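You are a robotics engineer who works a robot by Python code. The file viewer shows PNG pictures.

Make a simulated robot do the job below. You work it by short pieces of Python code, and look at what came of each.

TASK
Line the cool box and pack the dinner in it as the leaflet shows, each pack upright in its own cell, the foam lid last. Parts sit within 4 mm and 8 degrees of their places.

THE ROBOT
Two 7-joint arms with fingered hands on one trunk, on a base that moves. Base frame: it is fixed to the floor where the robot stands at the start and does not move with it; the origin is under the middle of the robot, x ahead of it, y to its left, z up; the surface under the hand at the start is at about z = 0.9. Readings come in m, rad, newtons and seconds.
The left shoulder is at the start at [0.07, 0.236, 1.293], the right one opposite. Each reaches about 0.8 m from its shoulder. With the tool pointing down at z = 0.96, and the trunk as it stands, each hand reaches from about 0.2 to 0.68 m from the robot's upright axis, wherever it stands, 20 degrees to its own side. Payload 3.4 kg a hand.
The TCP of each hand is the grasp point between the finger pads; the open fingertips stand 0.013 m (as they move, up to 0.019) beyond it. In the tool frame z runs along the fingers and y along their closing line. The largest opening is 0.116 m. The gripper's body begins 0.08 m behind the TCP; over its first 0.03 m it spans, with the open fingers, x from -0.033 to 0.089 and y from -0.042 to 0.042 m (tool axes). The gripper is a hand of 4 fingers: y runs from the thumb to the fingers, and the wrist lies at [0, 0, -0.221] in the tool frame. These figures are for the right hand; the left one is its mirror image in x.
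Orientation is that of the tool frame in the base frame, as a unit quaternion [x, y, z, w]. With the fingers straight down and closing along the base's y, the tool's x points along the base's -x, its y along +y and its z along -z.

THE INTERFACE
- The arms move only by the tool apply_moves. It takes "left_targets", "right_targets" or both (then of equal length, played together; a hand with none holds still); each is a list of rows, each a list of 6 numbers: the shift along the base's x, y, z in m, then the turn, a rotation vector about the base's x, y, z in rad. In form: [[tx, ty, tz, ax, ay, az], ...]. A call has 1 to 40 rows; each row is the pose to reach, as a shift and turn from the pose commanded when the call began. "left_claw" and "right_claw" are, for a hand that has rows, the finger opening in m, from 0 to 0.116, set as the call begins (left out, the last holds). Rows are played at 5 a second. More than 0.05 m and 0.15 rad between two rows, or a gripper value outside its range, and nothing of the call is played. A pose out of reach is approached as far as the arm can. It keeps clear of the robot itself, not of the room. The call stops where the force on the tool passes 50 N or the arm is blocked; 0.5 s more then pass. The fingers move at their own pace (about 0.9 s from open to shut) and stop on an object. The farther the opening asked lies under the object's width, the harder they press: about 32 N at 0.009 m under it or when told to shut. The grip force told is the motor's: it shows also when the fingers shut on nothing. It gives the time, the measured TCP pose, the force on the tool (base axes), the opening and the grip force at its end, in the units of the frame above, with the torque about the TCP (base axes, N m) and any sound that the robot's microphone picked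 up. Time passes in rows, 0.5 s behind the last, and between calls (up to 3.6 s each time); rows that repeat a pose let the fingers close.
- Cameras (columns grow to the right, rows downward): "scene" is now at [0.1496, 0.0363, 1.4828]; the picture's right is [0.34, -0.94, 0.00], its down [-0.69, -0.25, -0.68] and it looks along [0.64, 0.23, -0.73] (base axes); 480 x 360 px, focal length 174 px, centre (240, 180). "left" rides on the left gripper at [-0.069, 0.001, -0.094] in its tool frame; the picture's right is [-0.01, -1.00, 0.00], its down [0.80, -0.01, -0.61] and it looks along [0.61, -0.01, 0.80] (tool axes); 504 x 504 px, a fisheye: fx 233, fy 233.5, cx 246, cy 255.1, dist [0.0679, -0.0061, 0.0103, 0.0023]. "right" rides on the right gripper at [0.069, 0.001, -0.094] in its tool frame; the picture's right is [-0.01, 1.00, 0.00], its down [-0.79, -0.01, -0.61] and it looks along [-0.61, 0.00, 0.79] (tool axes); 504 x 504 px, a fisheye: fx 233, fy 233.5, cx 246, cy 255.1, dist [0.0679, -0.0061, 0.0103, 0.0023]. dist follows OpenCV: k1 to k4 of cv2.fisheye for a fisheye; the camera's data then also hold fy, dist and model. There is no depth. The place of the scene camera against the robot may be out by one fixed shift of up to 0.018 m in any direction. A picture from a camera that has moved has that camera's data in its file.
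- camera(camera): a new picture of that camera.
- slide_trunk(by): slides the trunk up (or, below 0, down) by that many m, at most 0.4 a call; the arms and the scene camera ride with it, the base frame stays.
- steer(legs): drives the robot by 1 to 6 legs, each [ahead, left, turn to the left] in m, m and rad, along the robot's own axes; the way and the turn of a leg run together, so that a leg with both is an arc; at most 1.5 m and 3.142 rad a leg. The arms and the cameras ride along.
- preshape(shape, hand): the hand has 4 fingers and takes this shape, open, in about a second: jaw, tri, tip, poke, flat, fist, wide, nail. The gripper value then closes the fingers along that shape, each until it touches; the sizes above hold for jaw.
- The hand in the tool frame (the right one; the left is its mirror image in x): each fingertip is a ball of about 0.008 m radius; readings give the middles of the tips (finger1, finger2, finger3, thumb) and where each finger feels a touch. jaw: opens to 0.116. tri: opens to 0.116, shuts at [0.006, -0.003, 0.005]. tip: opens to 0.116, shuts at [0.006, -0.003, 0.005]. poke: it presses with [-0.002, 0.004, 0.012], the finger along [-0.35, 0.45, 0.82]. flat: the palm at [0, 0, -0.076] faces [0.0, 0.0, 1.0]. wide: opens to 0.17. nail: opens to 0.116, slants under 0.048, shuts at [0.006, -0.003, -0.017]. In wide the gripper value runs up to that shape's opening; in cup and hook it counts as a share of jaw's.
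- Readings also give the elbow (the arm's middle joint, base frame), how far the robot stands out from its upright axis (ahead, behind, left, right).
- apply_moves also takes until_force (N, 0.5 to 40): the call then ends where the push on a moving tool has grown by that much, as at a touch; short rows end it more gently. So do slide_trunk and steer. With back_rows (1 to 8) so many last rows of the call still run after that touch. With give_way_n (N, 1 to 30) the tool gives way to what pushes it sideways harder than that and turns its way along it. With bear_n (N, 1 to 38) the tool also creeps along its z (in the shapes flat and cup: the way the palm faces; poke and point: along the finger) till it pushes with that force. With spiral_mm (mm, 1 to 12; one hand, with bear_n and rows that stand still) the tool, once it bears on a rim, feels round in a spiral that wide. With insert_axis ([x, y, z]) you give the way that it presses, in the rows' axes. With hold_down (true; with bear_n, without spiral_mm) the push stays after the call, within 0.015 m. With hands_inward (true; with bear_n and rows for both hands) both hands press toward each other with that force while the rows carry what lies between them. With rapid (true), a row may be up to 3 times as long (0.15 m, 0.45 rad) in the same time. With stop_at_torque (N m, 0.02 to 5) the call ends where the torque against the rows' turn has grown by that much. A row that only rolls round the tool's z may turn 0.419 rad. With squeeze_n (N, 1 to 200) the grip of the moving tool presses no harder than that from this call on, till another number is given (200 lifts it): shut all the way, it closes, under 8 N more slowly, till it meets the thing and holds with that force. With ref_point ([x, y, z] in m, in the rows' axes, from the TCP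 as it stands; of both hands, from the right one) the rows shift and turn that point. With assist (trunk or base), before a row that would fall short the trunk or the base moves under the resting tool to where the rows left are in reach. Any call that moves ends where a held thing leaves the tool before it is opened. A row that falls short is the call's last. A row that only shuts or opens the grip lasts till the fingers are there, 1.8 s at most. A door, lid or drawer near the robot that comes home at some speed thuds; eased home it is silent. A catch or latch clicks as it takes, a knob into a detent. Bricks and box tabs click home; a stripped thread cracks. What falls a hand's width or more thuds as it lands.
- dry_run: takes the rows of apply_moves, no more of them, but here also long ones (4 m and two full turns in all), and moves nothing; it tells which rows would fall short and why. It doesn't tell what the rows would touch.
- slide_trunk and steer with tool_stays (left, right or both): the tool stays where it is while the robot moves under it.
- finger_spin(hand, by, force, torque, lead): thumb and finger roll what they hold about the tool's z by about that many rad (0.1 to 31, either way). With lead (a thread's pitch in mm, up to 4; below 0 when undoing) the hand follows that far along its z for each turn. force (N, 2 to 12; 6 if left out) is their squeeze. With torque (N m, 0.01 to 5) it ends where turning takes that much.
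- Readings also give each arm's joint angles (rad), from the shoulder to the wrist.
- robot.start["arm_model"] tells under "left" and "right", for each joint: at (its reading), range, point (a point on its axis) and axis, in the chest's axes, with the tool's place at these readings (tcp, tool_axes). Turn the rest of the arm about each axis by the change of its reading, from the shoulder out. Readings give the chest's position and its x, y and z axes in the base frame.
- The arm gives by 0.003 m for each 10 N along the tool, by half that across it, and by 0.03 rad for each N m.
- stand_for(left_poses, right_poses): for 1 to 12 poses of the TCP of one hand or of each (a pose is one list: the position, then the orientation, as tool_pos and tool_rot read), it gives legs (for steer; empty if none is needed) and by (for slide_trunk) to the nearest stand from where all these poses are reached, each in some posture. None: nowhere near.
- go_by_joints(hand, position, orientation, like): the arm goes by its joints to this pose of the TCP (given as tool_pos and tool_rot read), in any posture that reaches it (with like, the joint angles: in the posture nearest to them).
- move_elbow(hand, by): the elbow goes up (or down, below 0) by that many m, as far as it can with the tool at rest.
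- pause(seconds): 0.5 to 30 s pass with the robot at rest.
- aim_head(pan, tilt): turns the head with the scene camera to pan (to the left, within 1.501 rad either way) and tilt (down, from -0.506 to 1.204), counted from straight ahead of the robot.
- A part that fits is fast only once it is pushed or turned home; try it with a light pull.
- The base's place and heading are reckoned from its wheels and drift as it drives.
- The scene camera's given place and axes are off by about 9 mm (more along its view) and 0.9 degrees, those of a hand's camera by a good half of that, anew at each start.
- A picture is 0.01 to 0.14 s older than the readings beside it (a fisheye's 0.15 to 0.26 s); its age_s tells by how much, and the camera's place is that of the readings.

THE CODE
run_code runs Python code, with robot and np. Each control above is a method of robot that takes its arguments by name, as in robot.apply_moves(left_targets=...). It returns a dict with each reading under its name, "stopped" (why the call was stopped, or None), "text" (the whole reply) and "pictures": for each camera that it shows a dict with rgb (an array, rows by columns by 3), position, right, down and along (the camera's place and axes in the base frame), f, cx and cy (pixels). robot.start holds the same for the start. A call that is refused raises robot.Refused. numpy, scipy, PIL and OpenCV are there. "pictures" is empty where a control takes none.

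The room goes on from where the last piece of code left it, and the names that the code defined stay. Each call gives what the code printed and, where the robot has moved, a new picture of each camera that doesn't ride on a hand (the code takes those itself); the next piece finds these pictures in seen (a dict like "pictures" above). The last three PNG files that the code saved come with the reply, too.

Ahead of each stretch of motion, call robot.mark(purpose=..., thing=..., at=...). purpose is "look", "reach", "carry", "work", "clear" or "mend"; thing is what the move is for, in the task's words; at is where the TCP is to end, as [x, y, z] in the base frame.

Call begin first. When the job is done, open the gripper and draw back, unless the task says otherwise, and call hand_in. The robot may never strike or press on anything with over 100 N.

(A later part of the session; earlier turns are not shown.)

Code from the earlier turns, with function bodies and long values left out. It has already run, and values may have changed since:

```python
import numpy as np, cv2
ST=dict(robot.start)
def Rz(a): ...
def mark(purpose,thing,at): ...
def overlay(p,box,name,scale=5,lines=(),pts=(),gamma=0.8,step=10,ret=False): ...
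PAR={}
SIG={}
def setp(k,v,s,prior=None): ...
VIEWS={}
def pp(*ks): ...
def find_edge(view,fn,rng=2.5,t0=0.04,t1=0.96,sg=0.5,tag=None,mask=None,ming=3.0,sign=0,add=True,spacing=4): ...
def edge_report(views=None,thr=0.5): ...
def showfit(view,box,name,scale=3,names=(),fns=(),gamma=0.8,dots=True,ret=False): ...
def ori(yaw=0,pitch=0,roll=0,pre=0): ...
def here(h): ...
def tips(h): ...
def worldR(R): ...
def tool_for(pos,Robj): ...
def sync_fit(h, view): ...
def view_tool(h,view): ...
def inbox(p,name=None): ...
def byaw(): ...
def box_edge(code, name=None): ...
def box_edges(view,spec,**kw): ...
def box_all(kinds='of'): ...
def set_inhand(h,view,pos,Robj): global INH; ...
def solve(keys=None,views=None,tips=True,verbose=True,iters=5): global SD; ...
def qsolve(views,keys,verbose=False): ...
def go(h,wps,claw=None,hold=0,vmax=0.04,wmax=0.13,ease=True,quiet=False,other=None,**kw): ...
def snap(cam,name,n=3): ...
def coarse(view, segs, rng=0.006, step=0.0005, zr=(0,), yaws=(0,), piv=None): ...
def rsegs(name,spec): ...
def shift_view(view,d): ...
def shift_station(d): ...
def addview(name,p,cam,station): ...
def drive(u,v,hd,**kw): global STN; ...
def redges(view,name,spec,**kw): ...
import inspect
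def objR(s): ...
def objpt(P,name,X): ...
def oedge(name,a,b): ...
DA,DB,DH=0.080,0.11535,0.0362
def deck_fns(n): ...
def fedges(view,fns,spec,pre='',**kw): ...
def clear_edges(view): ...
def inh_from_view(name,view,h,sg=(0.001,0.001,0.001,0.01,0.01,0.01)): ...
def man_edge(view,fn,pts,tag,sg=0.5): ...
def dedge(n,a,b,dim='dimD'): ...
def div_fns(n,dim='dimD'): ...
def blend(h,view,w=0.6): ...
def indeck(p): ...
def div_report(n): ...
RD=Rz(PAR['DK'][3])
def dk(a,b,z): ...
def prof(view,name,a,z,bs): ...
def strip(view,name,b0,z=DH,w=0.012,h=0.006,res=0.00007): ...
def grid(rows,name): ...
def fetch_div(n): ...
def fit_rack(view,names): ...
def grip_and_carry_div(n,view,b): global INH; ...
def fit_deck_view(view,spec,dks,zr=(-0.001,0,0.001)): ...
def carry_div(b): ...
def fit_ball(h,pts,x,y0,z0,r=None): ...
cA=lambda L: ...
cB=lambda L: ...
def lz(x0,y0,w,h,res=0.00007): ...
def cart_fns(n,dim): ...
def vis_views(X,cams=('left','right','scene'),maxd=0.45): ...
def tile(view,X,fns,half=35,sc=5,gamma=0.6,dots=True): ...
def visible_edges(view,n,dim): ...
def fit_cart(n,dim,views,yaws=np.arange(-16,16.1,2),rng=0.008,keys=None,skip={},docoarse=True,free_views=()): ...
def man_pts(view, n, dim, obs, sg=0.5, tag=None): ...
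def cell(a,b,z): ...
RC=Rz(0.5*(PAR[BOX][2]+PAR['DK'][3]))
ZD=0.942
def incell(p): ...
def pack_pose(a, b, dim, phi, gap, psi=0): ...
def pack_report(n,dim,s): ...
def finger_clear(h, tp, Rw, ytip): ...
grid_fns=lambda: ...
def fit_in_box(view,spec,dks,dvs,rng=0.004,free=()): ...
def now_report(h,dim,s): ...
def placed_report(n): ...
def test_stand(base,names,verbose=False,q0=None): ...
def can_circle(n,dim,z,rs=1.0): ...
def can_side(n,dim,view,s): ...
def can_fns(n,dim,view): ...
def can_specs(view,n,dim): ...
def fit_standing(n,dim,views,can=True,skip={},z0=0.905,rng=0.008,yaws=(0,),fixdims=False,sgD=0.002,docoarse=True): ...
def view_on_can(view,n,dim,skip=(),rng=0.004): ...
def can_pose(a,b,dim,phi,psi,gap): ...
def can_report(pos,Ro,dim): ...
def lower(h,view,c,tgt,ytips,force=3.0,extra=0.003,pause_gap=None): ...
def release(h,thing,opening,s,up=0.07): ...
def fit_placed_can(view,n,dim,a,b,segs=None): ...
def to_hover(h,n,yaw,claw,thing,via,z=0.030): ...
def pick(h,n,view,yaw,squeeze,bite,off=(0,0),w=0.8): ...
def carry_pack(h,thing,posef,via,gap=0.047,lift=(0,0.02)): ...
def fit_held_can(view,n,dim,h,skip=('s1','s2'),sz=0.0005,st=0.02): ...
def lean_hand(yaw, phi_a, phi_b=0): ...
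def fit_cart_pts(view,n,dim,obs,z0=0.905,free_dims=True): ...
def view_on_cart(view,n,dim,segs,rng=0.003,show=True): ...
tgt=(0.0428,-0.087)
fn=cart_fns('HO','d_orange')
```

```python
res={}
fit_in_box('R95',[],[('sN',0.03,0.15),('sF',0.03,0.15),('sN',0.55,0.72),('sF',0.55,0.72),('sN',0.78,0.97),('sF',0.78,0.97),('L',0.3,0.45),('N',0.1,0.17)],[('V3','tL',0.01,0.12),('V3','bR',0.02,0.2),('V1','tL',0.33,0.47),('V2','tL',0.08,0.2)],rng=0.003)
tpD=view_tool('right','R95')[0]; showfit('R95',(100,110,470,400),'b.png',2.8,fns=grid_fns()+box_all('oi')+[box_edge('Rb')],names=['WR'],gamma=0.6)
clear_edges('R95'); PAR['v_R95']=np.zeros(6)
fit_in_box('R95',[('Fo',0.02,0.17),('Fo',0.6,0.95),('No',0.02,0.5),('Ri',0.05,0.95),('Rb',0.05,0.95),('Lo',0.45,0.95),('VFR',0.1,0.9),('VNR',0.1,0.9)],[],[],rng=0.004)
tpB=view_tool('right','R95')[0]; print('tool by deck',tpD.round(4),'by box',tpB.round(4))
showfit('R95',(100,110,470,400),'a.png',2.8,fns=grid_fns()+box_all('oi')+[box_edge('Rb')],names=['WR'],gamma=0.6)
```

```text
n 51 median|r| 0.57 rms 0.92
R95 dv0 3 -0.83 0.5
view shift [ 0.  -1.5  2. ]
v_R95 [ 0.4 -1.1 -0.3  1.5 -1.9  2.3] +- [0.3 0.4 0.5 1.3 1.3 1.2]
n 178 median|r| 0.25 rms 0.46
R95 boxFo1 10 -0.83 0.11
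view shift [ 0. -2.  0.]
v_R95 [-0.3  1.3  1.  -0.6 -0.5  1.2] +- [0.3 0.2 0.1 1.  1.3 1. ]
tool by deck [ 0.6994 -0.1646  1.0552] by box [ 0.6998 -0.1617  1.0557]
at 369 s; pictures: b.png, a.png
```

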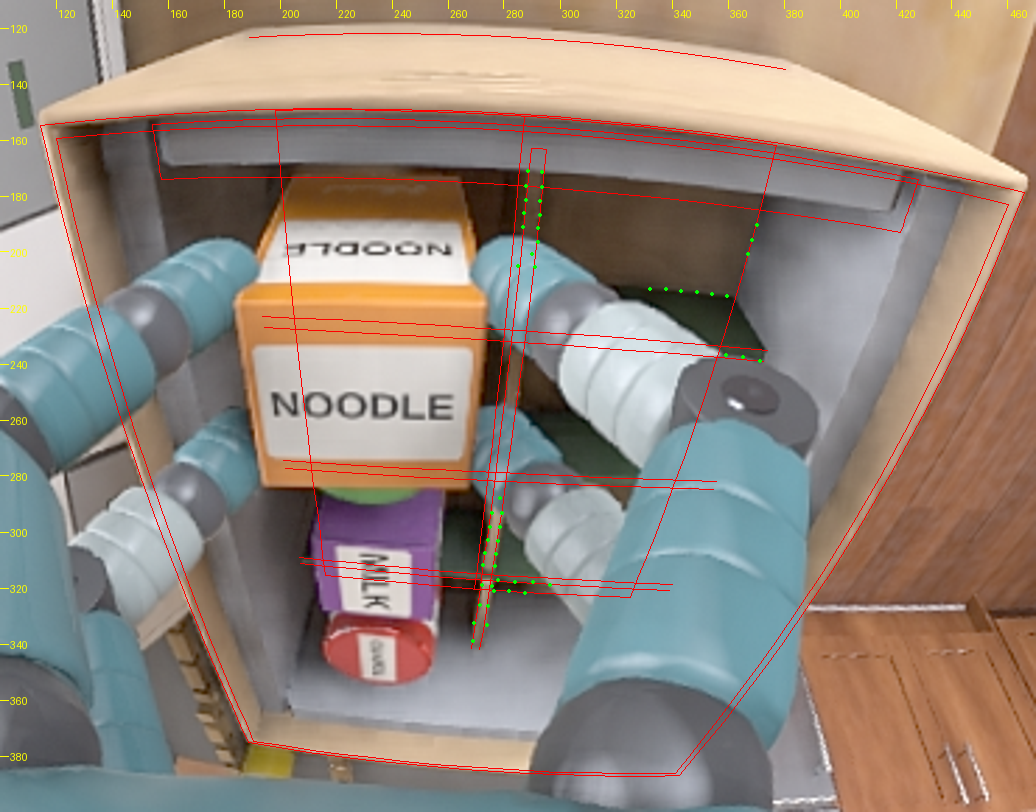

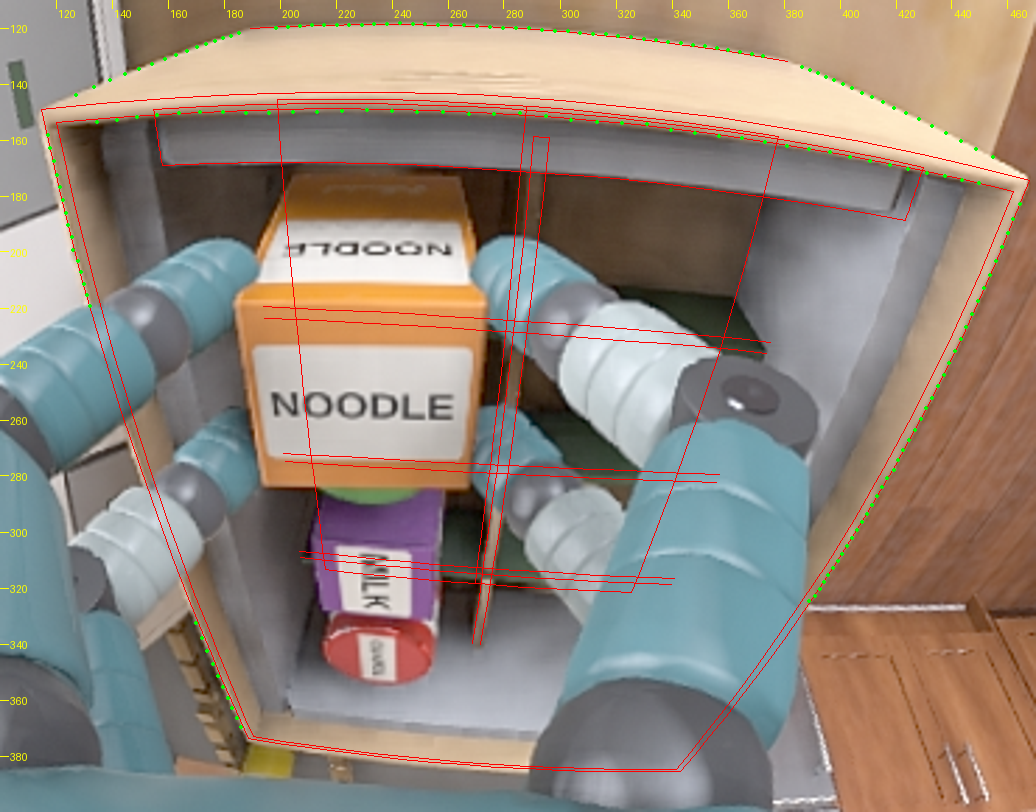

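```python
clear_edges('R95'); PAR['v_R95']=np.zeros(6)
fit_in_box('R95',[('Fo',0.02,0.17),('No',0.02,0.5)],[('sN',0.03,0.12),('sF',0.03,0.12),('sN',0.55,0.72),('sF',0.55,0.72),('sN',0.78,0.97),('sF',0.78,0.97),('L',0.3,0.45),('N',0.1,0.17)],[('V3','tL',0.01,0.12),('V3','bR',0.02,0.2),('V1','tL',0.33,0.47)],rng=0.003)
def fit_held_cart(view,n,dim,h,segs,s):
    inh_from_view(n,view,h,(0.002,0.002,0.0005,0.03,0.01,0.015)); f=cart_fns(n,dim)
    for it in range(2):
        for i,(k,a,b) in enumerate(segs): find_edge(view,f[k],t0=a,t1=b,tag=n+'_'+k+str(i),rng=2-0.5*it,ming=2,spacing=3)
        solve(keys=[n],views=[view],tips=False,verbose=False)
    tp,Rw=view_tool(h,view); print('in tool',(1000*Rw.inv().apply(PAR[n][:3]-tp)).round(1)); pack_report(n,dim,s)
    w,w2,H=PAR[dim]; piv=incell(objpt(PAR,n,[-s*w/2,0,-H])); return piv+[s*w/2,0,0]
segsR=[('tL',0.1,0.9),('bR',0.1,0.9),('NR',0.45,0.9),('FR',0.45,0.9),('tN',0.3,0.7),('tF',0.3,0.7)]
c=fit_held_cart('R95','HO','d_orange','right',segsR,1); fn=cart_fns('HO','d_orange')
showfit('R95',(100,110,470,400),'a.png',2.8,fns=grid_fns()+list(fn.values()),gamma=0.6)
```

```text
n 101 median|r| 0.28 rms 0.71
R95 DKsF1 6 -0.64 0.18
R95 DKsN2 6 0.12 0.66
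R95 dv0 3 -0.92 0.54
view shift [-0.5  2.   0. ]
v_R95 [ 0.1 -0.7 -1.1  2.4 -1.9  1. ] +- [0.3 0.3 0.2 1.2 1.3 1. ]
in tool [-1.7  0.8 -1.2]
will stand at a 40.0 b -88.2, gap 47.0 mm, rot [-1.04 -6.44 -1.01]
at 369 s; pictures: a.png
```

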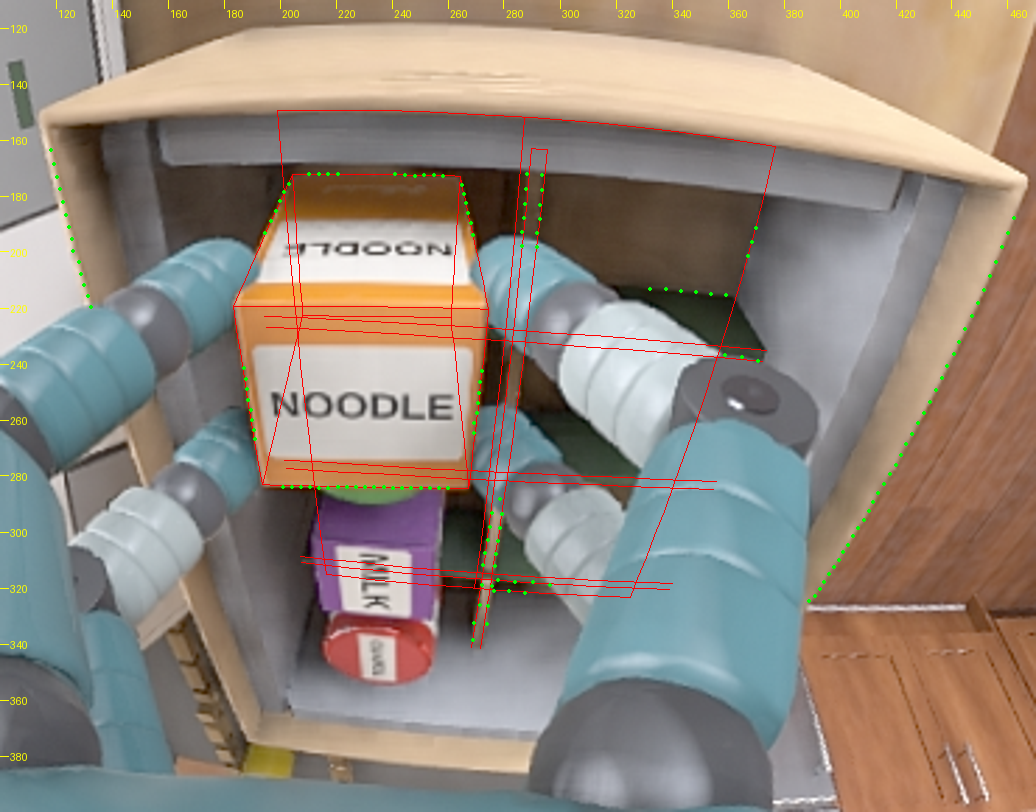

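```python
def lower_part(h,c,tgt,w=(0.4,0.8),stop=0.007):
    p,R=here(h); dxy=RC.apply([(tgt[0]-c[0])*w[0],(tgt[1]-c[1])*w[1],0]); dz=c[2]-stop
    r=go(h,[(p+dxy-[0,0,0.01],R,0.005),(p+dxy-[0,0,dz-0.004],R,0.007),(p+dxy-[0,0,dz],R,0.003)],hold=1); return r
r=lower_part('right',c,(0.0426,-0.0872))
```

```text
right err mm [-2.8  0.6  0.7] deg [-0.45  0.18 -0.31]
t 371.5 stopped: no
right T [ 0.7005 -0.1621  1.0162] F [ 0.5  0.4 -0.5] M [-0.03 -0.01 -0.01] open 0.0353 grip 13.6 q [ 1.34  0.89 -1.33  1.73 -1.82  1.65  1.54]
at 372 s; pictures: scene
```

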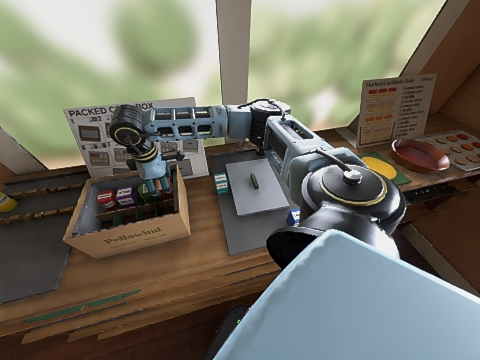

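```python
snap('right','R96'); print(ST['right_touch'])
inh_from_view('HO2','R96','right'); fn=cart_fns('HO2','d_orange')
showfit('R96',(0,60,504,420),'a.png',2.2,fns=grid_fns()+box_all('o')+list(fn.values()),names=['WR'],gamma=0.6)
```

```text
R96 tool [ 0.7013 -0.1619  1.016 ] vs cmd mm [-2.1  0.8  0.4] deg [-0.32  0.23 -0.17]
[[0.0192, 0.0214, 0.0051], [-0.0179, 0.0207, 0.0049], [-0.0189, -0.0209, 0.0036], [0.0193, -0.0196, 0.0053]]
at 372 s; pictures: a.png
```

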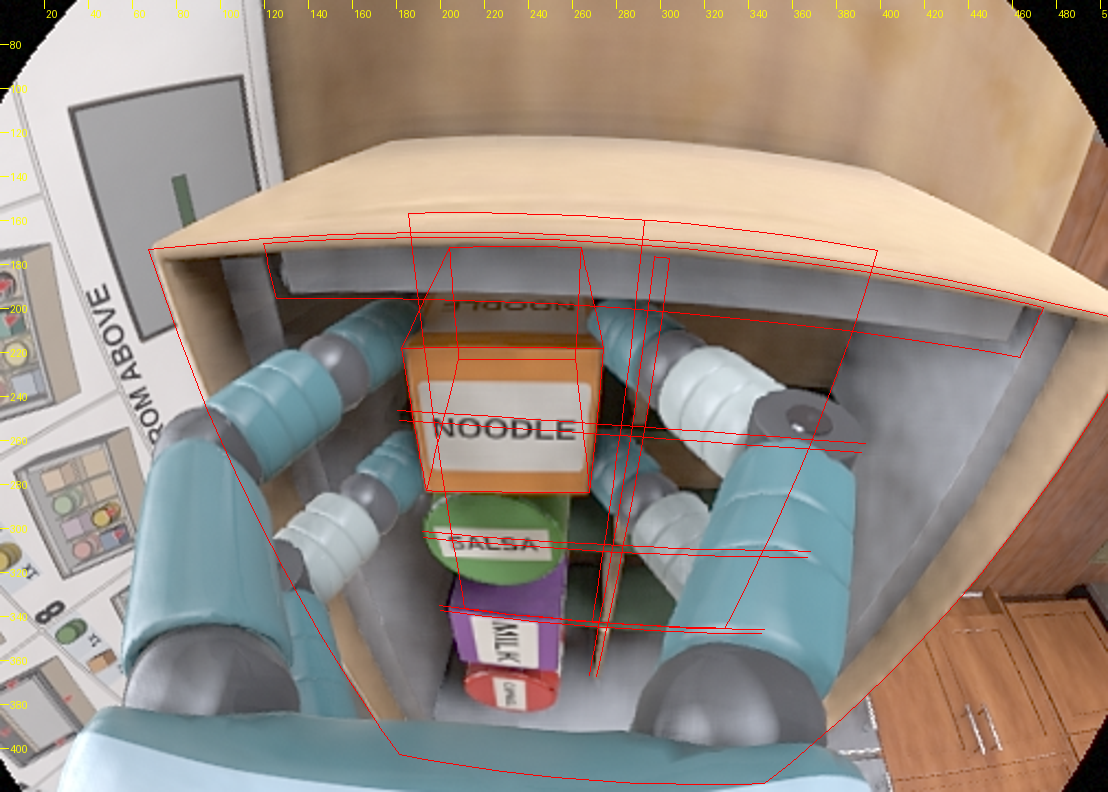

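```python
CELL0=cell(0,0,0).copy()
def cell(a,b,z): return np.r_[(CELL0+RC.apply([a,b,0]))[:2],z]
setp('b4',PAR['b3']+[0.0005,-0.0026,0],[0.003,0.003,0.01]); BOX='b4'
fit_in_box('R96',[('Fo',0.02,0.13),('No',0.08,0.5),('Ri',0.05,0.95),('Rb',0.05,0.95),('VFR',0.1,0.9),('VNR',0.1,0.7)],[('sN',0.6,0.72),('sF',0.6,0.72),('sN',0.78,0.97),('sF',0.78,0.97)],[],rng=0.004)
c=fit_held_cart('R96','HO2','d_orange','right',[('tL',0.1,0.9),('tN',0.3,0.7),('tF',0.3,0.7)],1)
print(finger_clear('right',*view_tool('right','R96'),0.026))
showfit('R96',(0,60,504,420),'a.png',2.2,fns=grid_fns()+box_all('o')+list(cart_fns('HO2','d_orange').values())+[can_circle('Pgreen','d_green',0)],gamma=0.6)
```

```text
n 180 median|r| 0.18 rms 0.32
R96 DKsF1 3 -0.53 0.15
view shift [-1.5  1.5 -1. ]
v_R96 [-1.2 -0.9 -1.6 -1.2 -2.3  2.1] +- [0.3 0.1 0.1 0.9 1.3 0.8]
in tool [-1.8  0.8 -1. ]
will stand at a 43.1 b -86.0, gap 7.8 mm, rot [-0.26 -6.42 -0.69]
{'back': 9.6, 'right': 4.9}
at 372 s; pictures: a.png
```

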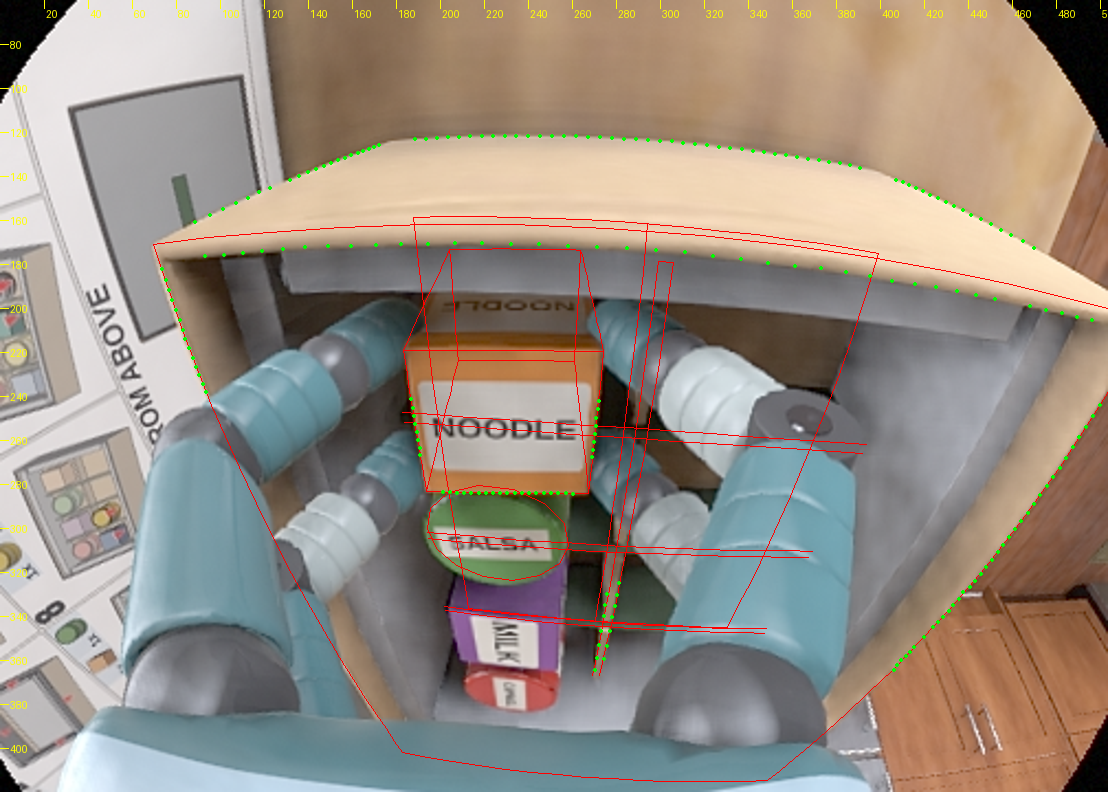

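```python
def touch_down(h,c,tgt,force=3.0,extra=0.003):
    p,R=here(h); dxy=RC.apply([tgt[0]-c[0],tgt[1]-c[1],0])
    r=go(h,[(p+dxy-[0,0,0.003],R,0.0015),(p+dxy-[0,0,c[2]+extra],R,0.0015)],until_force=force); print('went down',(1000*(p-here(h)[0])).round(1),'of',round(1000*c[2],1)); return r
r=touch_down('right',c,(0.0428,-0.0868))
```

```text
right err mm [-2.3  1.6  3.5] deg [-0.36  0.24 -0.21]
t 373.7 stopped: stopped in row 9 (right hand): the force on the tool changed by as much as 
right T [ 0.7008 -0.1619  1.0082] F [-0.   1.3  1.1] M [0.01 0.01 0.03] open 0.0353 grip 13.7 q [ 1.32  0.9  -1.34  1.73 -1.83  1.63  1.53]
went down [0.2 0.8 7.3] of 7.8
at 374 s; pictures: scene
```

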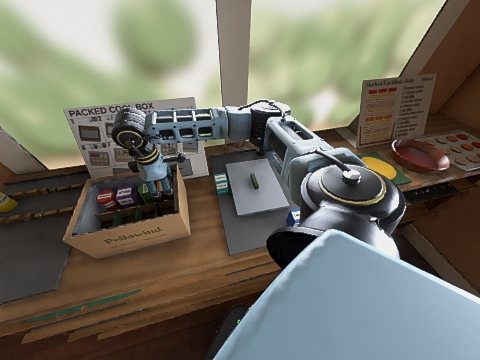

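```python
r=release('right','noodle carton',0.046,1,up=0.065)
lk=np.array([0.668,-0.08,1.078]); mark('look','cardboard deck',lk)
r=go('right',[(lk,ori(182),0.03)],claw=0.054,hold=1)
```

```text
right err mm [-3.8  1.1  0.6] deg [-0.29  0.15 -0.3 ]
t 376.9 stopped: no
right T [ 0.6993 -0.1624  1.0738] F [ 0.7  0.6 -0.2] M [-0.01 -0.02  0.02] open 0.0462 grip 0.1 q [ 1.43  0.88 -1.27  1.73 -1.74  1.77  1.53]
right err mm [-3.   0.9  0.6] deg [-0.23  0.04 -0.26]
t 379.9 stopped: no
right T [ 0.665  -0.0791  1.0786] F [ 0.7  1.1 -0.3] M [-0.02  0.03 -0.03] open 0.0533 grip 0.0 q [ 1.49  0.58 -1.31  1.42 -1.67  1.77 -0.  ]
at 380 s; pictures: scene
```

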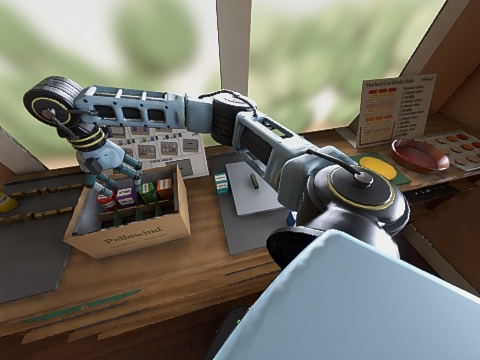

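```python
snap('right','R97')
setp('Porange',list(cell(0.0428,-0.0868,ZD+0.0665))+[RC.as_rotvec()[2]-0.012,0,0],[0.004,0.004,0.001,0.05,0.001,0.001])
tops=lambda: list(cart_fns('Pmilk','dMilk').values())[:4]+list(cart_fns('Porange','d_orange').values())[:4]+[can_circle('Pred','d_red',0),can_circle('Pgreen','d_green',0)]
fit_in_box('R97',[('Fo',0.08,0.92),('Ro',0.3,0.95),('Lo',0.3,0.95),('No',0.03,0.2),('No',0.8,0.97)],[],[],rng=0.005)
showfit('R97',(0,0,504,400),'a.png',2.4,fns=grid_fns()+box_all('o')+tops(),gamma=0.7)
overlay(VIEWS['R97']['p'],(0,0,504,400),'b.png',2.4,step=20,gamma=0.7)
```

```text
R97 tool [ 0.6654 -0.0791  1.0781] vs cmd mm [-2.6  0.9  0.1] deg [-0.3  -0.05 -0.18]
n 97 median|r| 0.35 rms 0.62
R97 boxFo0 28 -0.17 0.91
R97 boxNo3 5 0.65 0.25
view shift [-1.  3.  1.]
v_R97 [ 3.1 -1.4  0.4  1.9 -1.9  2.3] +- [0.4 0.2 0.1 1.3 1.3 1.3]
at 380 s; pictures: a.png, b.png
```

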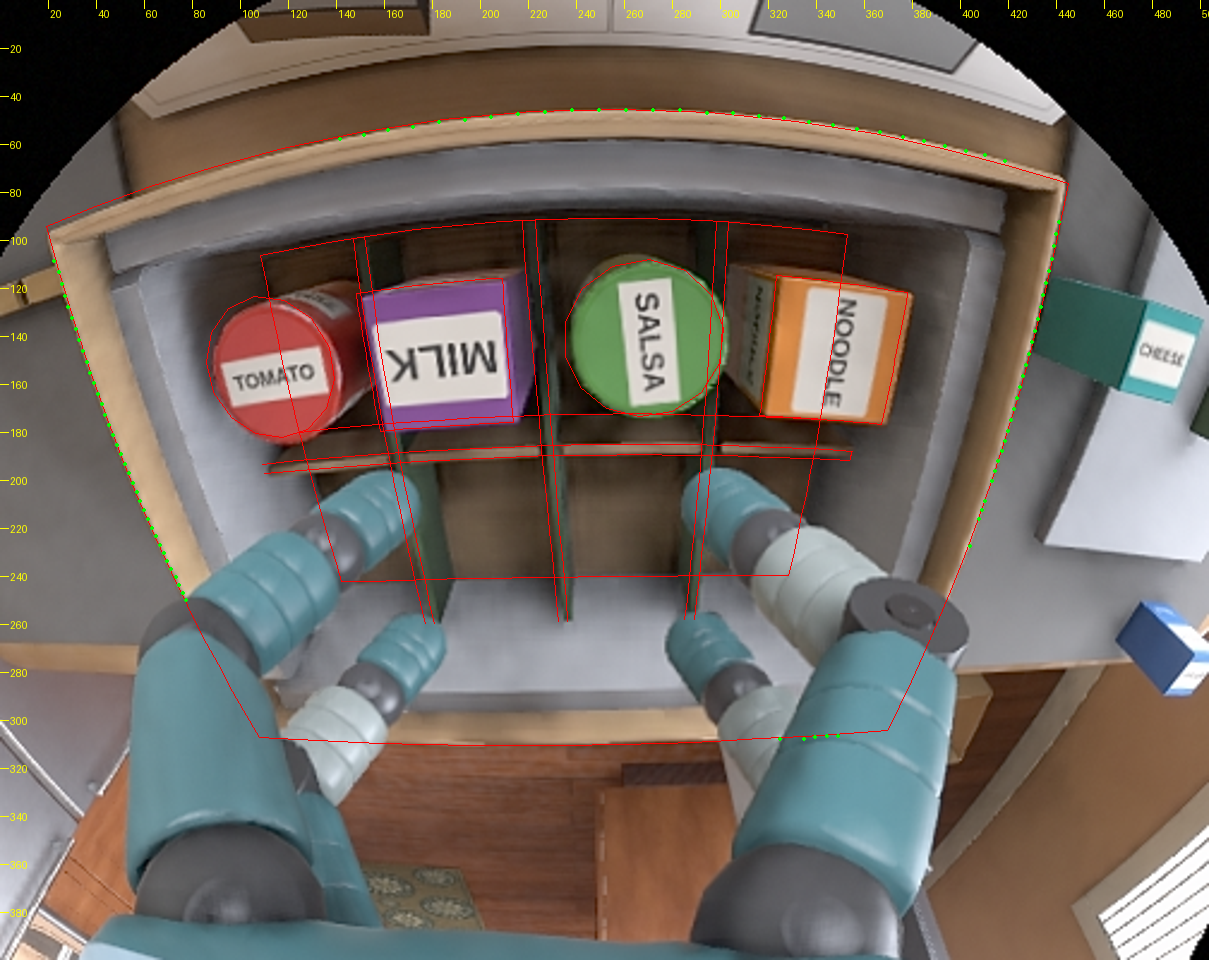

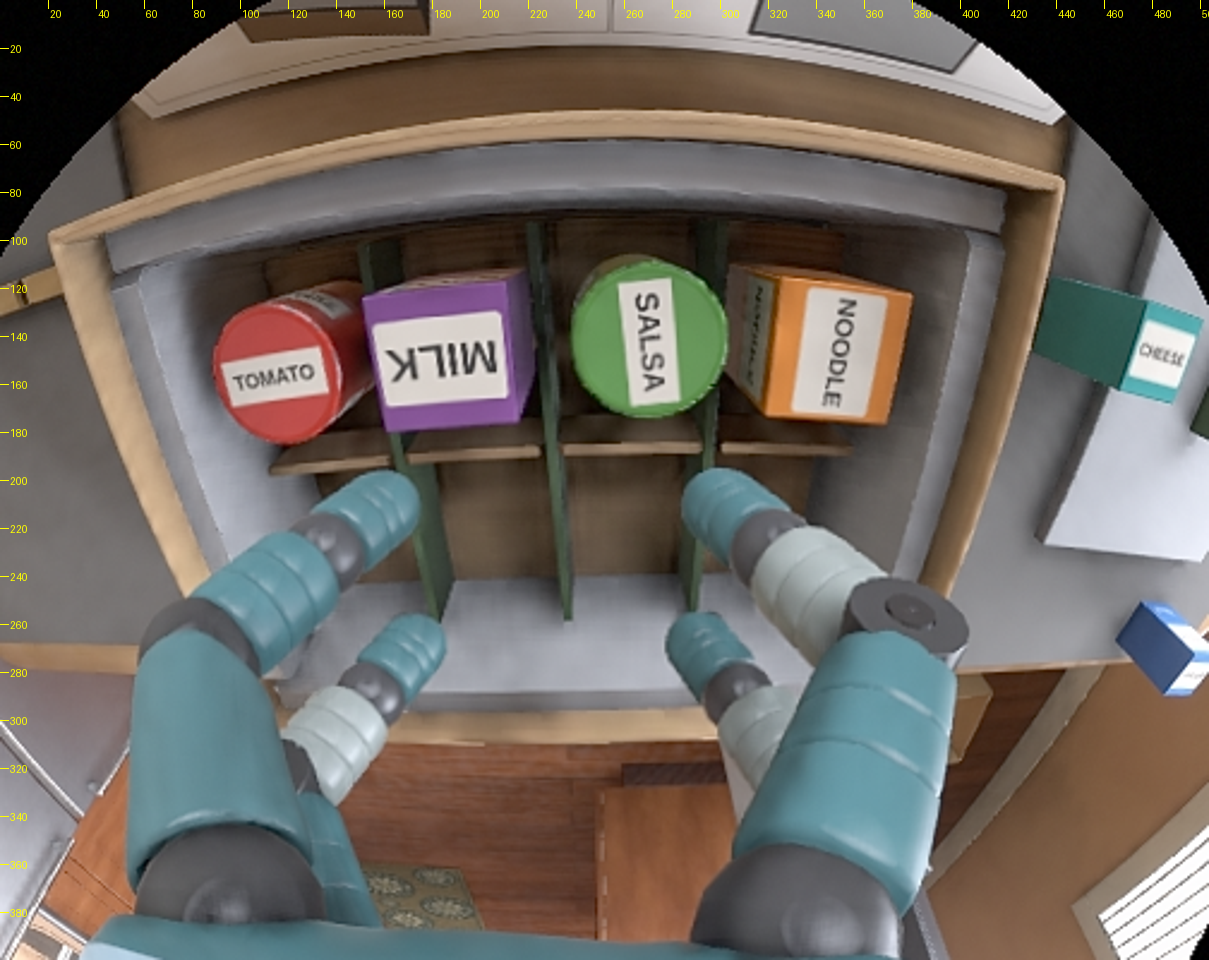

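```python
def overhead(view,bspec,dks,dvs,packs):
    SIG['v_'+view]=np.array([0.005]*3+[0.012]*3)
    for it in range(3):
        box_edges(view,bspec,rng=2.5 if it==0 else 1.5); qsolve([view],[],it==2)
    edge_report([view],0.4); pp('v_'+view)
    n='DK_'+view; setp(n,PAR['DK'],[0.005,0.005,0.001,0.02,0.002,0.002]); f=deck_fns(n); f['sB']=oedge(n,(0.002,-0.115,0),(0.002,0.115,0))
    f['eL']=oedge(n,(0.002,0.1152,DH),(0.002,0.1152,0)); f['eR']=oedge(n,(0.002,-0.1152,DH),(0.002,-0.1152,0))
    for b,vn in ((0.058,'V1'),(0,'V2'),(-0.058,'V3')):
        yw=PAR[vn][3]-PAR['DK'][3]; c_,s_=np.cos(yw),np.sin(yw)
        for k,y in (('L',0.002),('R',-0.002)): f[vn+k]=oedge(n,(-0.079*c_,b+y-0.079*s_,DH),(0.079*c_,b+y+0.079*s_,DH))
    sp=dks+dvs; d=coarse(view,[(f[s],a,b) for s,a,b in sp],rng=0.004); PAR[n]=PAR[n]+np.r_[d,0,0,0]
    for it in range(2):
        fedges(view,f,sp,n,rng=1.5,ming=1.5); solve(keys=[n],views=[view],tips=False,verbose=False)
    print('deck in box',(1000*inbox(PAR[n][:3])).round(1),'yaw',(np.degrees(PAR[n][3])-byaw()).round(2)); fs=list(f.values())
    for nm,dim,can in packs:
        m=nm+'_'+view; setp(m,PAR[nm]+np.r_[(PAR[n]-PAR['DK'])[:2],0,0,0,0],[0.005,0.005,0.0005,0.0001 if can else 0.05,0.0001,0.0001])
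        if can: g_=can_circle(m,dim,0); sp=[(g_,i/8+0.01,i/8+0.115) for i in range(8)]; fs.append(g_)
        else: g_=cart_fns(m,dim); sp=[(g_[k],a,b) for k in ('tN','tF','tL','tR') for a,b in ((0.03,0.2),(0.8,0.97))]; fs+=list(g_.values())[:4]
        d=coarse(view,sp,rng=0.003); PAR[m]=PAR[m]+np.r_[d,0,0,0]
        for it in range(2):
            for i,(ff,a,b) in enumerate(sp): find_edge(view,ff,t0=a,t1=b,tag=m+str(i),rng=1.5,ming=1.5,spacing=3)
            solve(keys=[m],views=[view],tips=False,verbose=False)
        print('%-8s in box'%nm,(1000*inbox(PAR[m][:3])).round(1),'in deck',(1000*Rz(-PAR[n][3]).apply(PAR[m][:3]-PAR[n][:3])).round(1),'' if can else 'yaw %.1f'%(np.degrees(PAR[m][3])-byaw()))
    return fs
fs=overhead('R97',[('Fo',0.05,0.5),('Fo',0.5,0.95),('Ro',0.3,0.95),('Lo',0.3,0.95),('No',0.03,0.2),('No',0.35,0.68)],
  [('sN',0.02,0.22),('sN',0.29,0.47),('sN',0.53,0.7),('sN',0.79,0.98),('N',0.3,0.46),('N',0.54,0.7),('eL',0.1,0.9),('eR',0.1,0.9)],[('V2L',0.03,0.45),('V2R',0.03,0.45),('V2L',0.82,0.97),('V1L',0.03,0.2),('V3R',0.03,0.17),('V1L',0.85,0.97)],
  [('Pred','d_red',1),('Pmilk','dMilk',0),('Pgreen','d_green',1),('Porange','d_orange',0)])
showfit('R97',(0,20,470,330),'a.png',2.8,fns=fs+box_all('o'),gamma=0.7)
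```

```text
n 246 median|r| 0.08 rms 0.31
R97 boxNo5 23 -0.51 0.63
v_R97 [  7.1  -2.3   0.3  -1.9 -17.9   0.3] +- [0.7 0.4 0.1 2.  2.  1.8]
deck in box [ -2.4   2.3 941.9] yaw 0.42
Pred     in box [  39.9   87.  1003.9] in deck [43.  84.3 62. ] 
Pmilk    in box [  39.6   30.  1007.5] in deck [42.2 27.4 65.6] yaw 0.3
Pgreen   in box [  40.8  -30.6 1002.5] in deck [ 42.9 -33.3  60.6] 
Porange  in box [  40.9  -86.7 1007.6] in deck [ 42.6 -89.3  65.7] yaw -0.9
at 380 s; pictures: a.png
```

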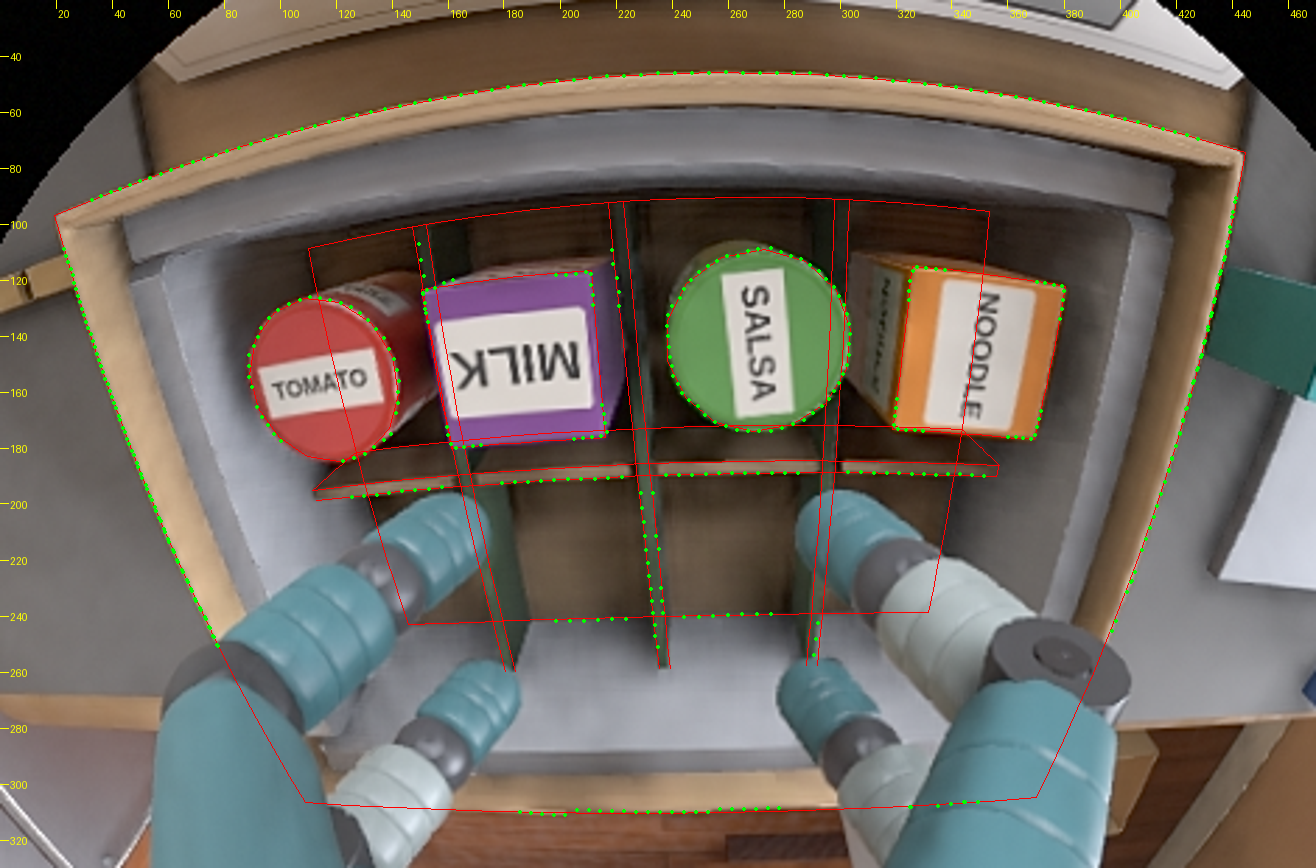

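```python
n='DK_R97'
grid([[strip('R97',n,b,w=0.011,h=0.012,res=0.00008) for b in (0.115,0.058,0,-0.058,-0.115)]],'a.png')
grid([[overlay(VIEWS['R97']['p'],(100,165,370,205),'',5,gamma=0.5,ret=True)],[overlay(VIEWS['R97']['p'],(100,80,370,125),'',5,gamma=0.4,ret=True)],[overlay(VIEWS['R97']['p'],(100,225,370,270),'',5,gamma=0.5,ret=True)]],'b.png')
```

```text
at 380 s; pictures: a.png, b.png
```

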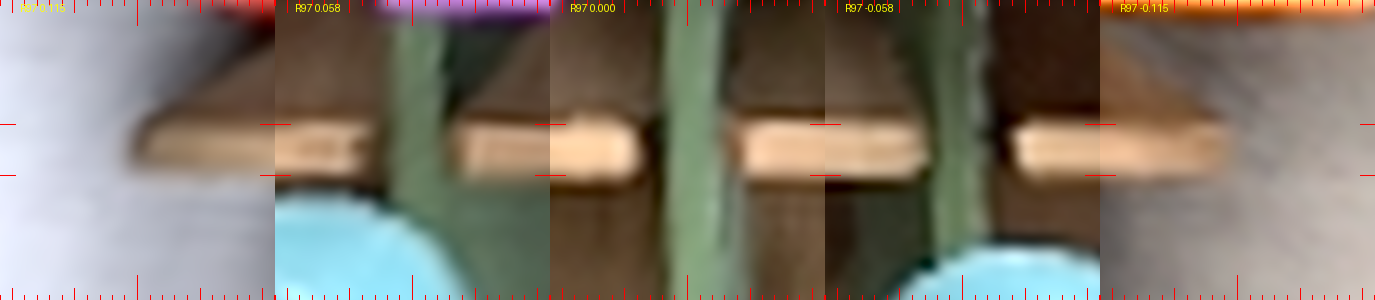

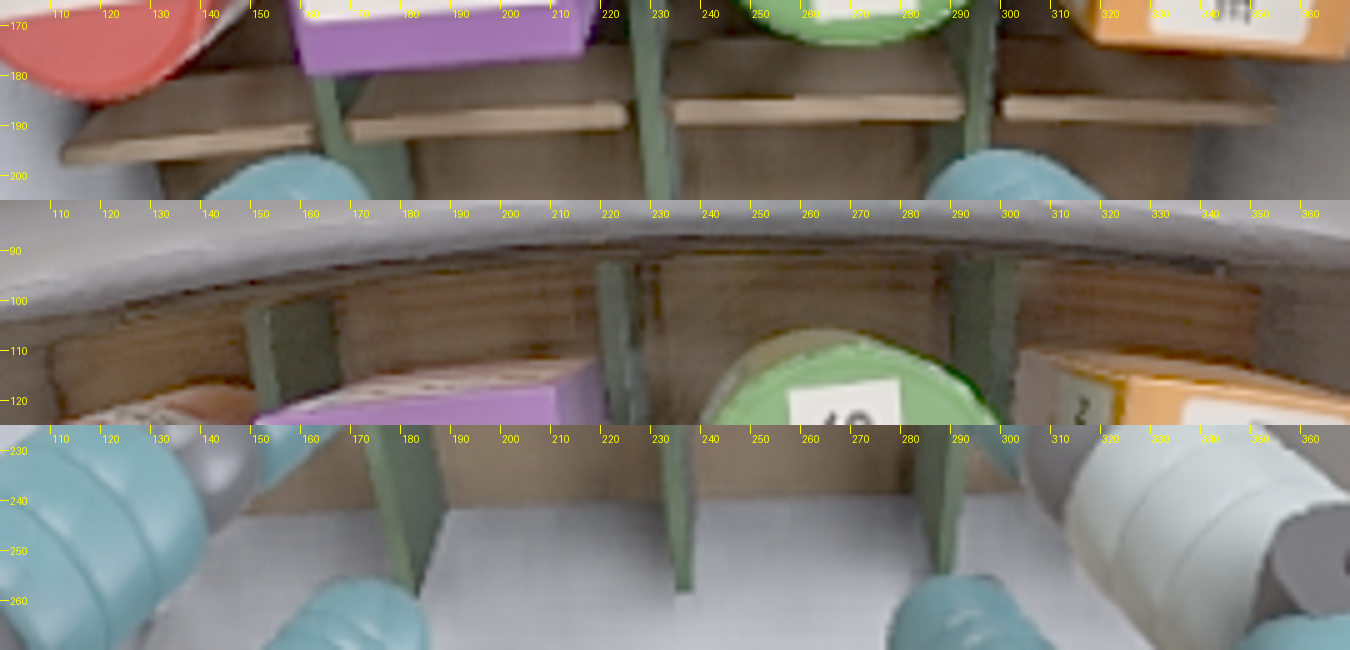

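```python
src=inspect.getsource(overhead).replace("def overhead(view,bspec,dks,dvs,packs):","def overhead(view,bspec,dks,dvs,packs,sr=0.012,yawfree=False):").replace("[0.012]*3","[sr]*3").replace("qsolve([view],[],it==2)","qsolve([view],[BOX] if yawfree else [],it==2)")
exec(src)
args=([('Fo',0.05,0.5),('Fo',0.5,0.95),('Ro',0.3,0.95),('Lo',0.3,0.95),('No',0.03,0.2),('No',0.35,0.68)],
  [('sN',0.02,0.22),('sN',0.29,0.47),('sN',0.53,0.7),('sN',0.79,0.98),('N',0.3,0.46),('N',0.54,0.7),('eL',0.1,0.9),('eR',0.1,0.9)],[('V2L',0.42,0.58),('V2R',0.42,0.58),('V1L',0.47,0.58),('V1R',0.5,0.58),('V3R',0.47,0.6)],
  [('Pred','d_red',1),('Pmilk','dMilk',0),('Pgreen','d_green',1),('Porange','d_orange',0)])
b4=PAR['b4'].copy()
for sr,yf in ((0.012,False),(0.001,True)):
    clear_edges('R97'); PAR['v_R97']=np.array([3.1,-1.4,0.4,0,0,0])/1000; setp('b4',b4,[1e-5,1e-5,0.02]); print('---',sr)
    fs=overhead('R97',*args,sr=sr,yawfree=yf); print('box yaw',byaw())
showfit('R97',(0,20,470,330),'a.png',2.8,fns=fs+box_all('o')+[f for k,f in cart_fns('Pmilk_R97','dMilk').items() if k in('bF','bR','FR')]+[f for k,f in cart_fns('Porange_R97','d_orange').items() if k in('bF','bL','FL')]+[can_circle('Pgreen_R97','d_green',1),can_circle('Pred_R97','d_red',1)],gamma=0.55,dots=False)
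setp('b4',b4,[0.003,0.003,0.01])
```

```text
--- 0.012
n 175 median|r| 0.08 rms 0.33
R97 boxNo5 23 -0.38 0.63
v_R97 [  7.   -2.4   0.2  -2.8 -17.6   0.5] +- [0.8 0.4 0.1 2.3 2.3 2.2]
deck in box [ -2.3   2.  942.3] yaw 0.42
Pred     in box [  39.9   87.  1003.9] in deck [42.8 84.6 61.6] 
Pmilk    in box [  39.5   30.1 1007.5] in deck [42.  27.7 65.2] yaw 0.3
Pgreen   in box [  40.7  -30.6 1002.5] in deck [ 42.8 -33.   60.2] 
Porange  in box [  40.9  -86.7 1007.7] in deck [ 42.5 -89.   65.3] yaw -0.9
box yaw 2.4404308550223774
--- 0.001
n 174 median|r| 0.08 rms 0.42
R97 boxNo4 3 1.32 0.18
R97 boxNo5 23 -0.48 0.47
v_R97 [ 2.5 -1.8  0.  -0.4 -0.2 -0.1] +- [0.3 0.2 0.1 0.9 1.  1. ]
deck in box [ -2.5   3.1 941.8] yaw 0.04
Pred     in box [  40.1   88.2 1003.2] in deck [42.7 85.1 61.4] 
Pmilk    in box [  39.6   31.4 1007.3] in deck [42.1 28.3 65.4] yaw 0.1
Pgreen   in box [  40.6  -29.3 1002.9] in deck [ 43.1 -32.4  61. ] 
Porange  in box [  40.5  -85.5 1008.5] in deck [ 43.  -88.6  66.6] yaw -1.1
box yaw 3.212038606653337
at 380 s; pictures: a.png
```

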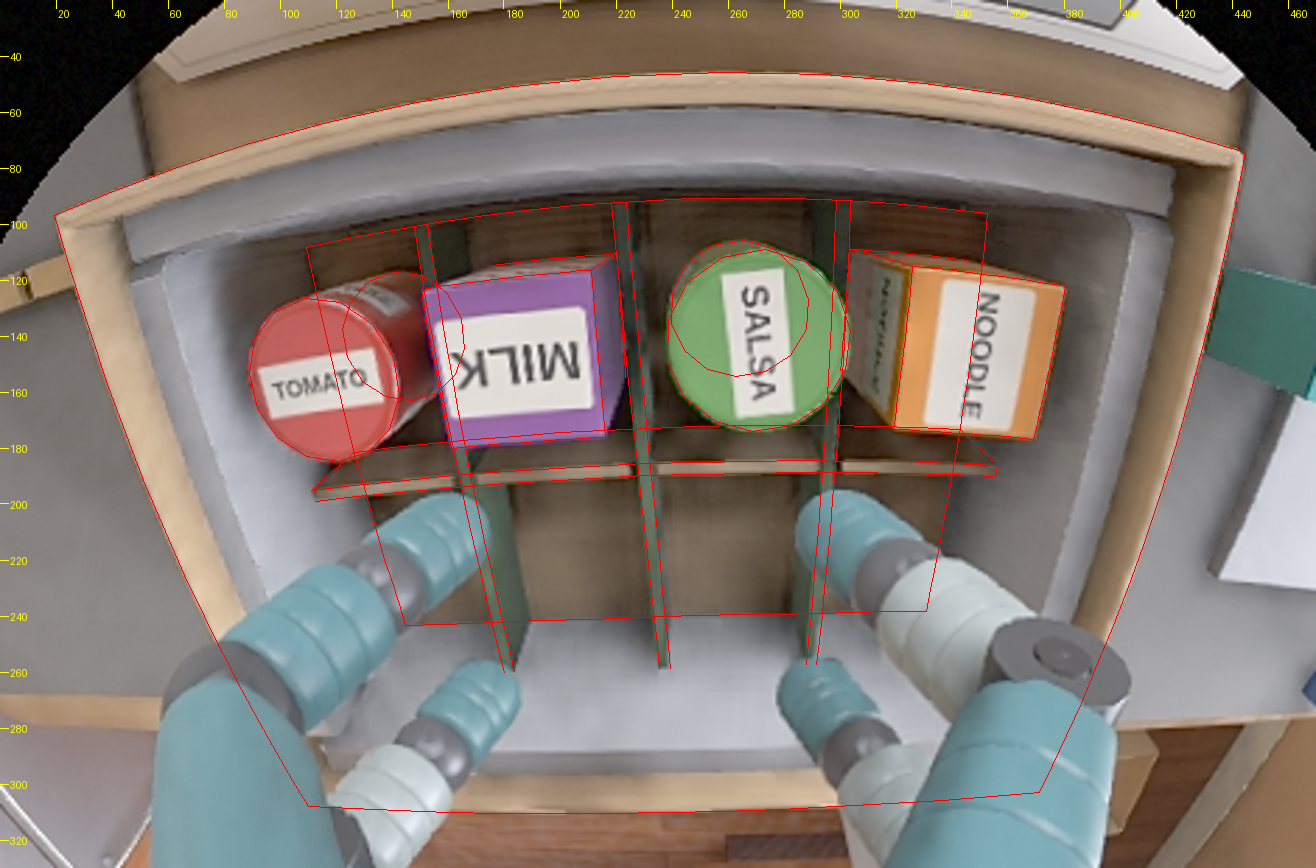

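```python
clear_edges('R97'); PAR['v_R97']=np.array([0,-1.3,0,0,0,0])/1000; setp('b4',np.r_[PAR['b3'][:2],np.radians(3.1)],[1e-5,1e-5,0.02])
shiftw=np.array([-0.0005,0.0022,0,0,0,0])
for k in ('DK','V1','V2','V3','Pred','Pmilk','Pgreen','Porange'): PAR[k]=PAR[k]+shiftw
fs=overhead('R97',*args,sr=0.001,yawfree=True); setp('b4',PAR['b4'],[0.003,0.003,0.01])
def adopt(view,packs):
    global RD,RC
    old=PAR['DK'].copy(); new=PAR['DK_'+view]; dyaw=new[3]-old[3]
    for k in ('V1','V2','V3'):
        o=Rz(-old[3]).apply(PAR[k][:3]-old[:3]); setp(k,np.r_[(new[:3]+Rz(new[3]).apply(o))[:2],PAR[k][2],PAR[k][3]+dyaw,0,0],SIG[k])
    setp('DK',np.r_[new[:2],old[2],new[3],0,0],SIG['DK'])
    for k in packs: setp(k,PAR[k+'_'+view],SIG[k])
    RD=Rz(PAR['DK'][3]); RC=Rz(0.5*(PAR[BOX][2]+PAR['DK'][3]))
adopt('R97',['Pred','Pmilk','Pgreen','Porange'])
sync_fit('right','R97'); print(here('right')[0])
yV=np.degrees(PAR['DK'][3])+1.3; g=dk(-0.039,-0.0007,0.9745); Rg=ori(180+yV)
print(g,yV,finger_clear('right',g,worldR(Rg),0.017))
mark('mend','cardboard deck',g)
r=go('right',[(g+[0,0,0.06],Rg,0.02),(g+[0,0,0.02],Rg,0.014),(g,Rg,0.007)],claw=0.018,hold=1)
```

```text
n 174 median|r| 0.08 rms 0.42
R97 boxNo4 3 1.32 0.18
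R97 boxNo5 23 -0.48 0.47
v_R97 [-0.1 -1.5  0.3 -0.4 -0.2 -0.2] +- [0.3 0.2 0.1 0.9 1.  1. ]
deck in box [ -2.5   3.1 941.8] yaw 0.04
Pred     in box [  40.1   88.2 1003.2] in deck [42.7 85.1 61.4] 
Pmilk    in box [  39.6   31.4 1007.3] in deck [42.1 28.3 65.4] yaw 0.1
Pgreen   in box [  40.6  -29.4 1002.9] in deck [ 43.1 -32.4  61. ] 
Porange  in box [  40.5  -85.5 1008.5] in deck [ 43.  -88.6  66.6] yaw -1.1
[ 0.6663309  -0.07887733  1.07698526]
[ 0.62210652 -0.07789088  0.9745    ] 4.5557705422048 {'front': 11.1}
right err mm [-1.5 -1.1  2.3] deg [0.02 0.11 0.11]
t 382.5 stopped: no
right T [ 0.6206 -0.079   0.9768] F [0.4 0.3 0. ] M [0.   0.   0.01] open 0.0182 grip 0.1 q [ 1.31  0.58 -1.4   1.55 -1.78  1.59  0.07]
at 383 s; pictures: scene
```

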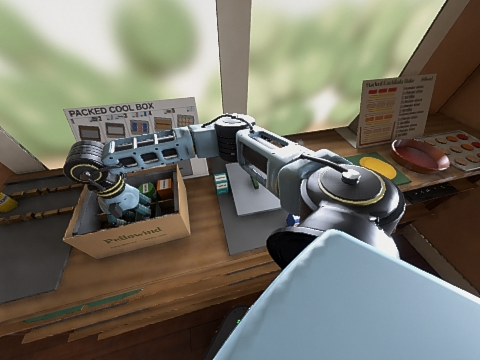

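```python
snap('right','R98')
showfit('R98',(0,0,504,400),'a.png',2.4,fns=grid_fns()+box_all('o')+tops(),gamma=0.55)
```

```text
R98 tool [ 0.6212 -0.0784  0.9768] vs cmd mm [-0.9 -0.5  2.3] deg [0.04 0.2  0.16]
at 383 s; pictures: a.png
```

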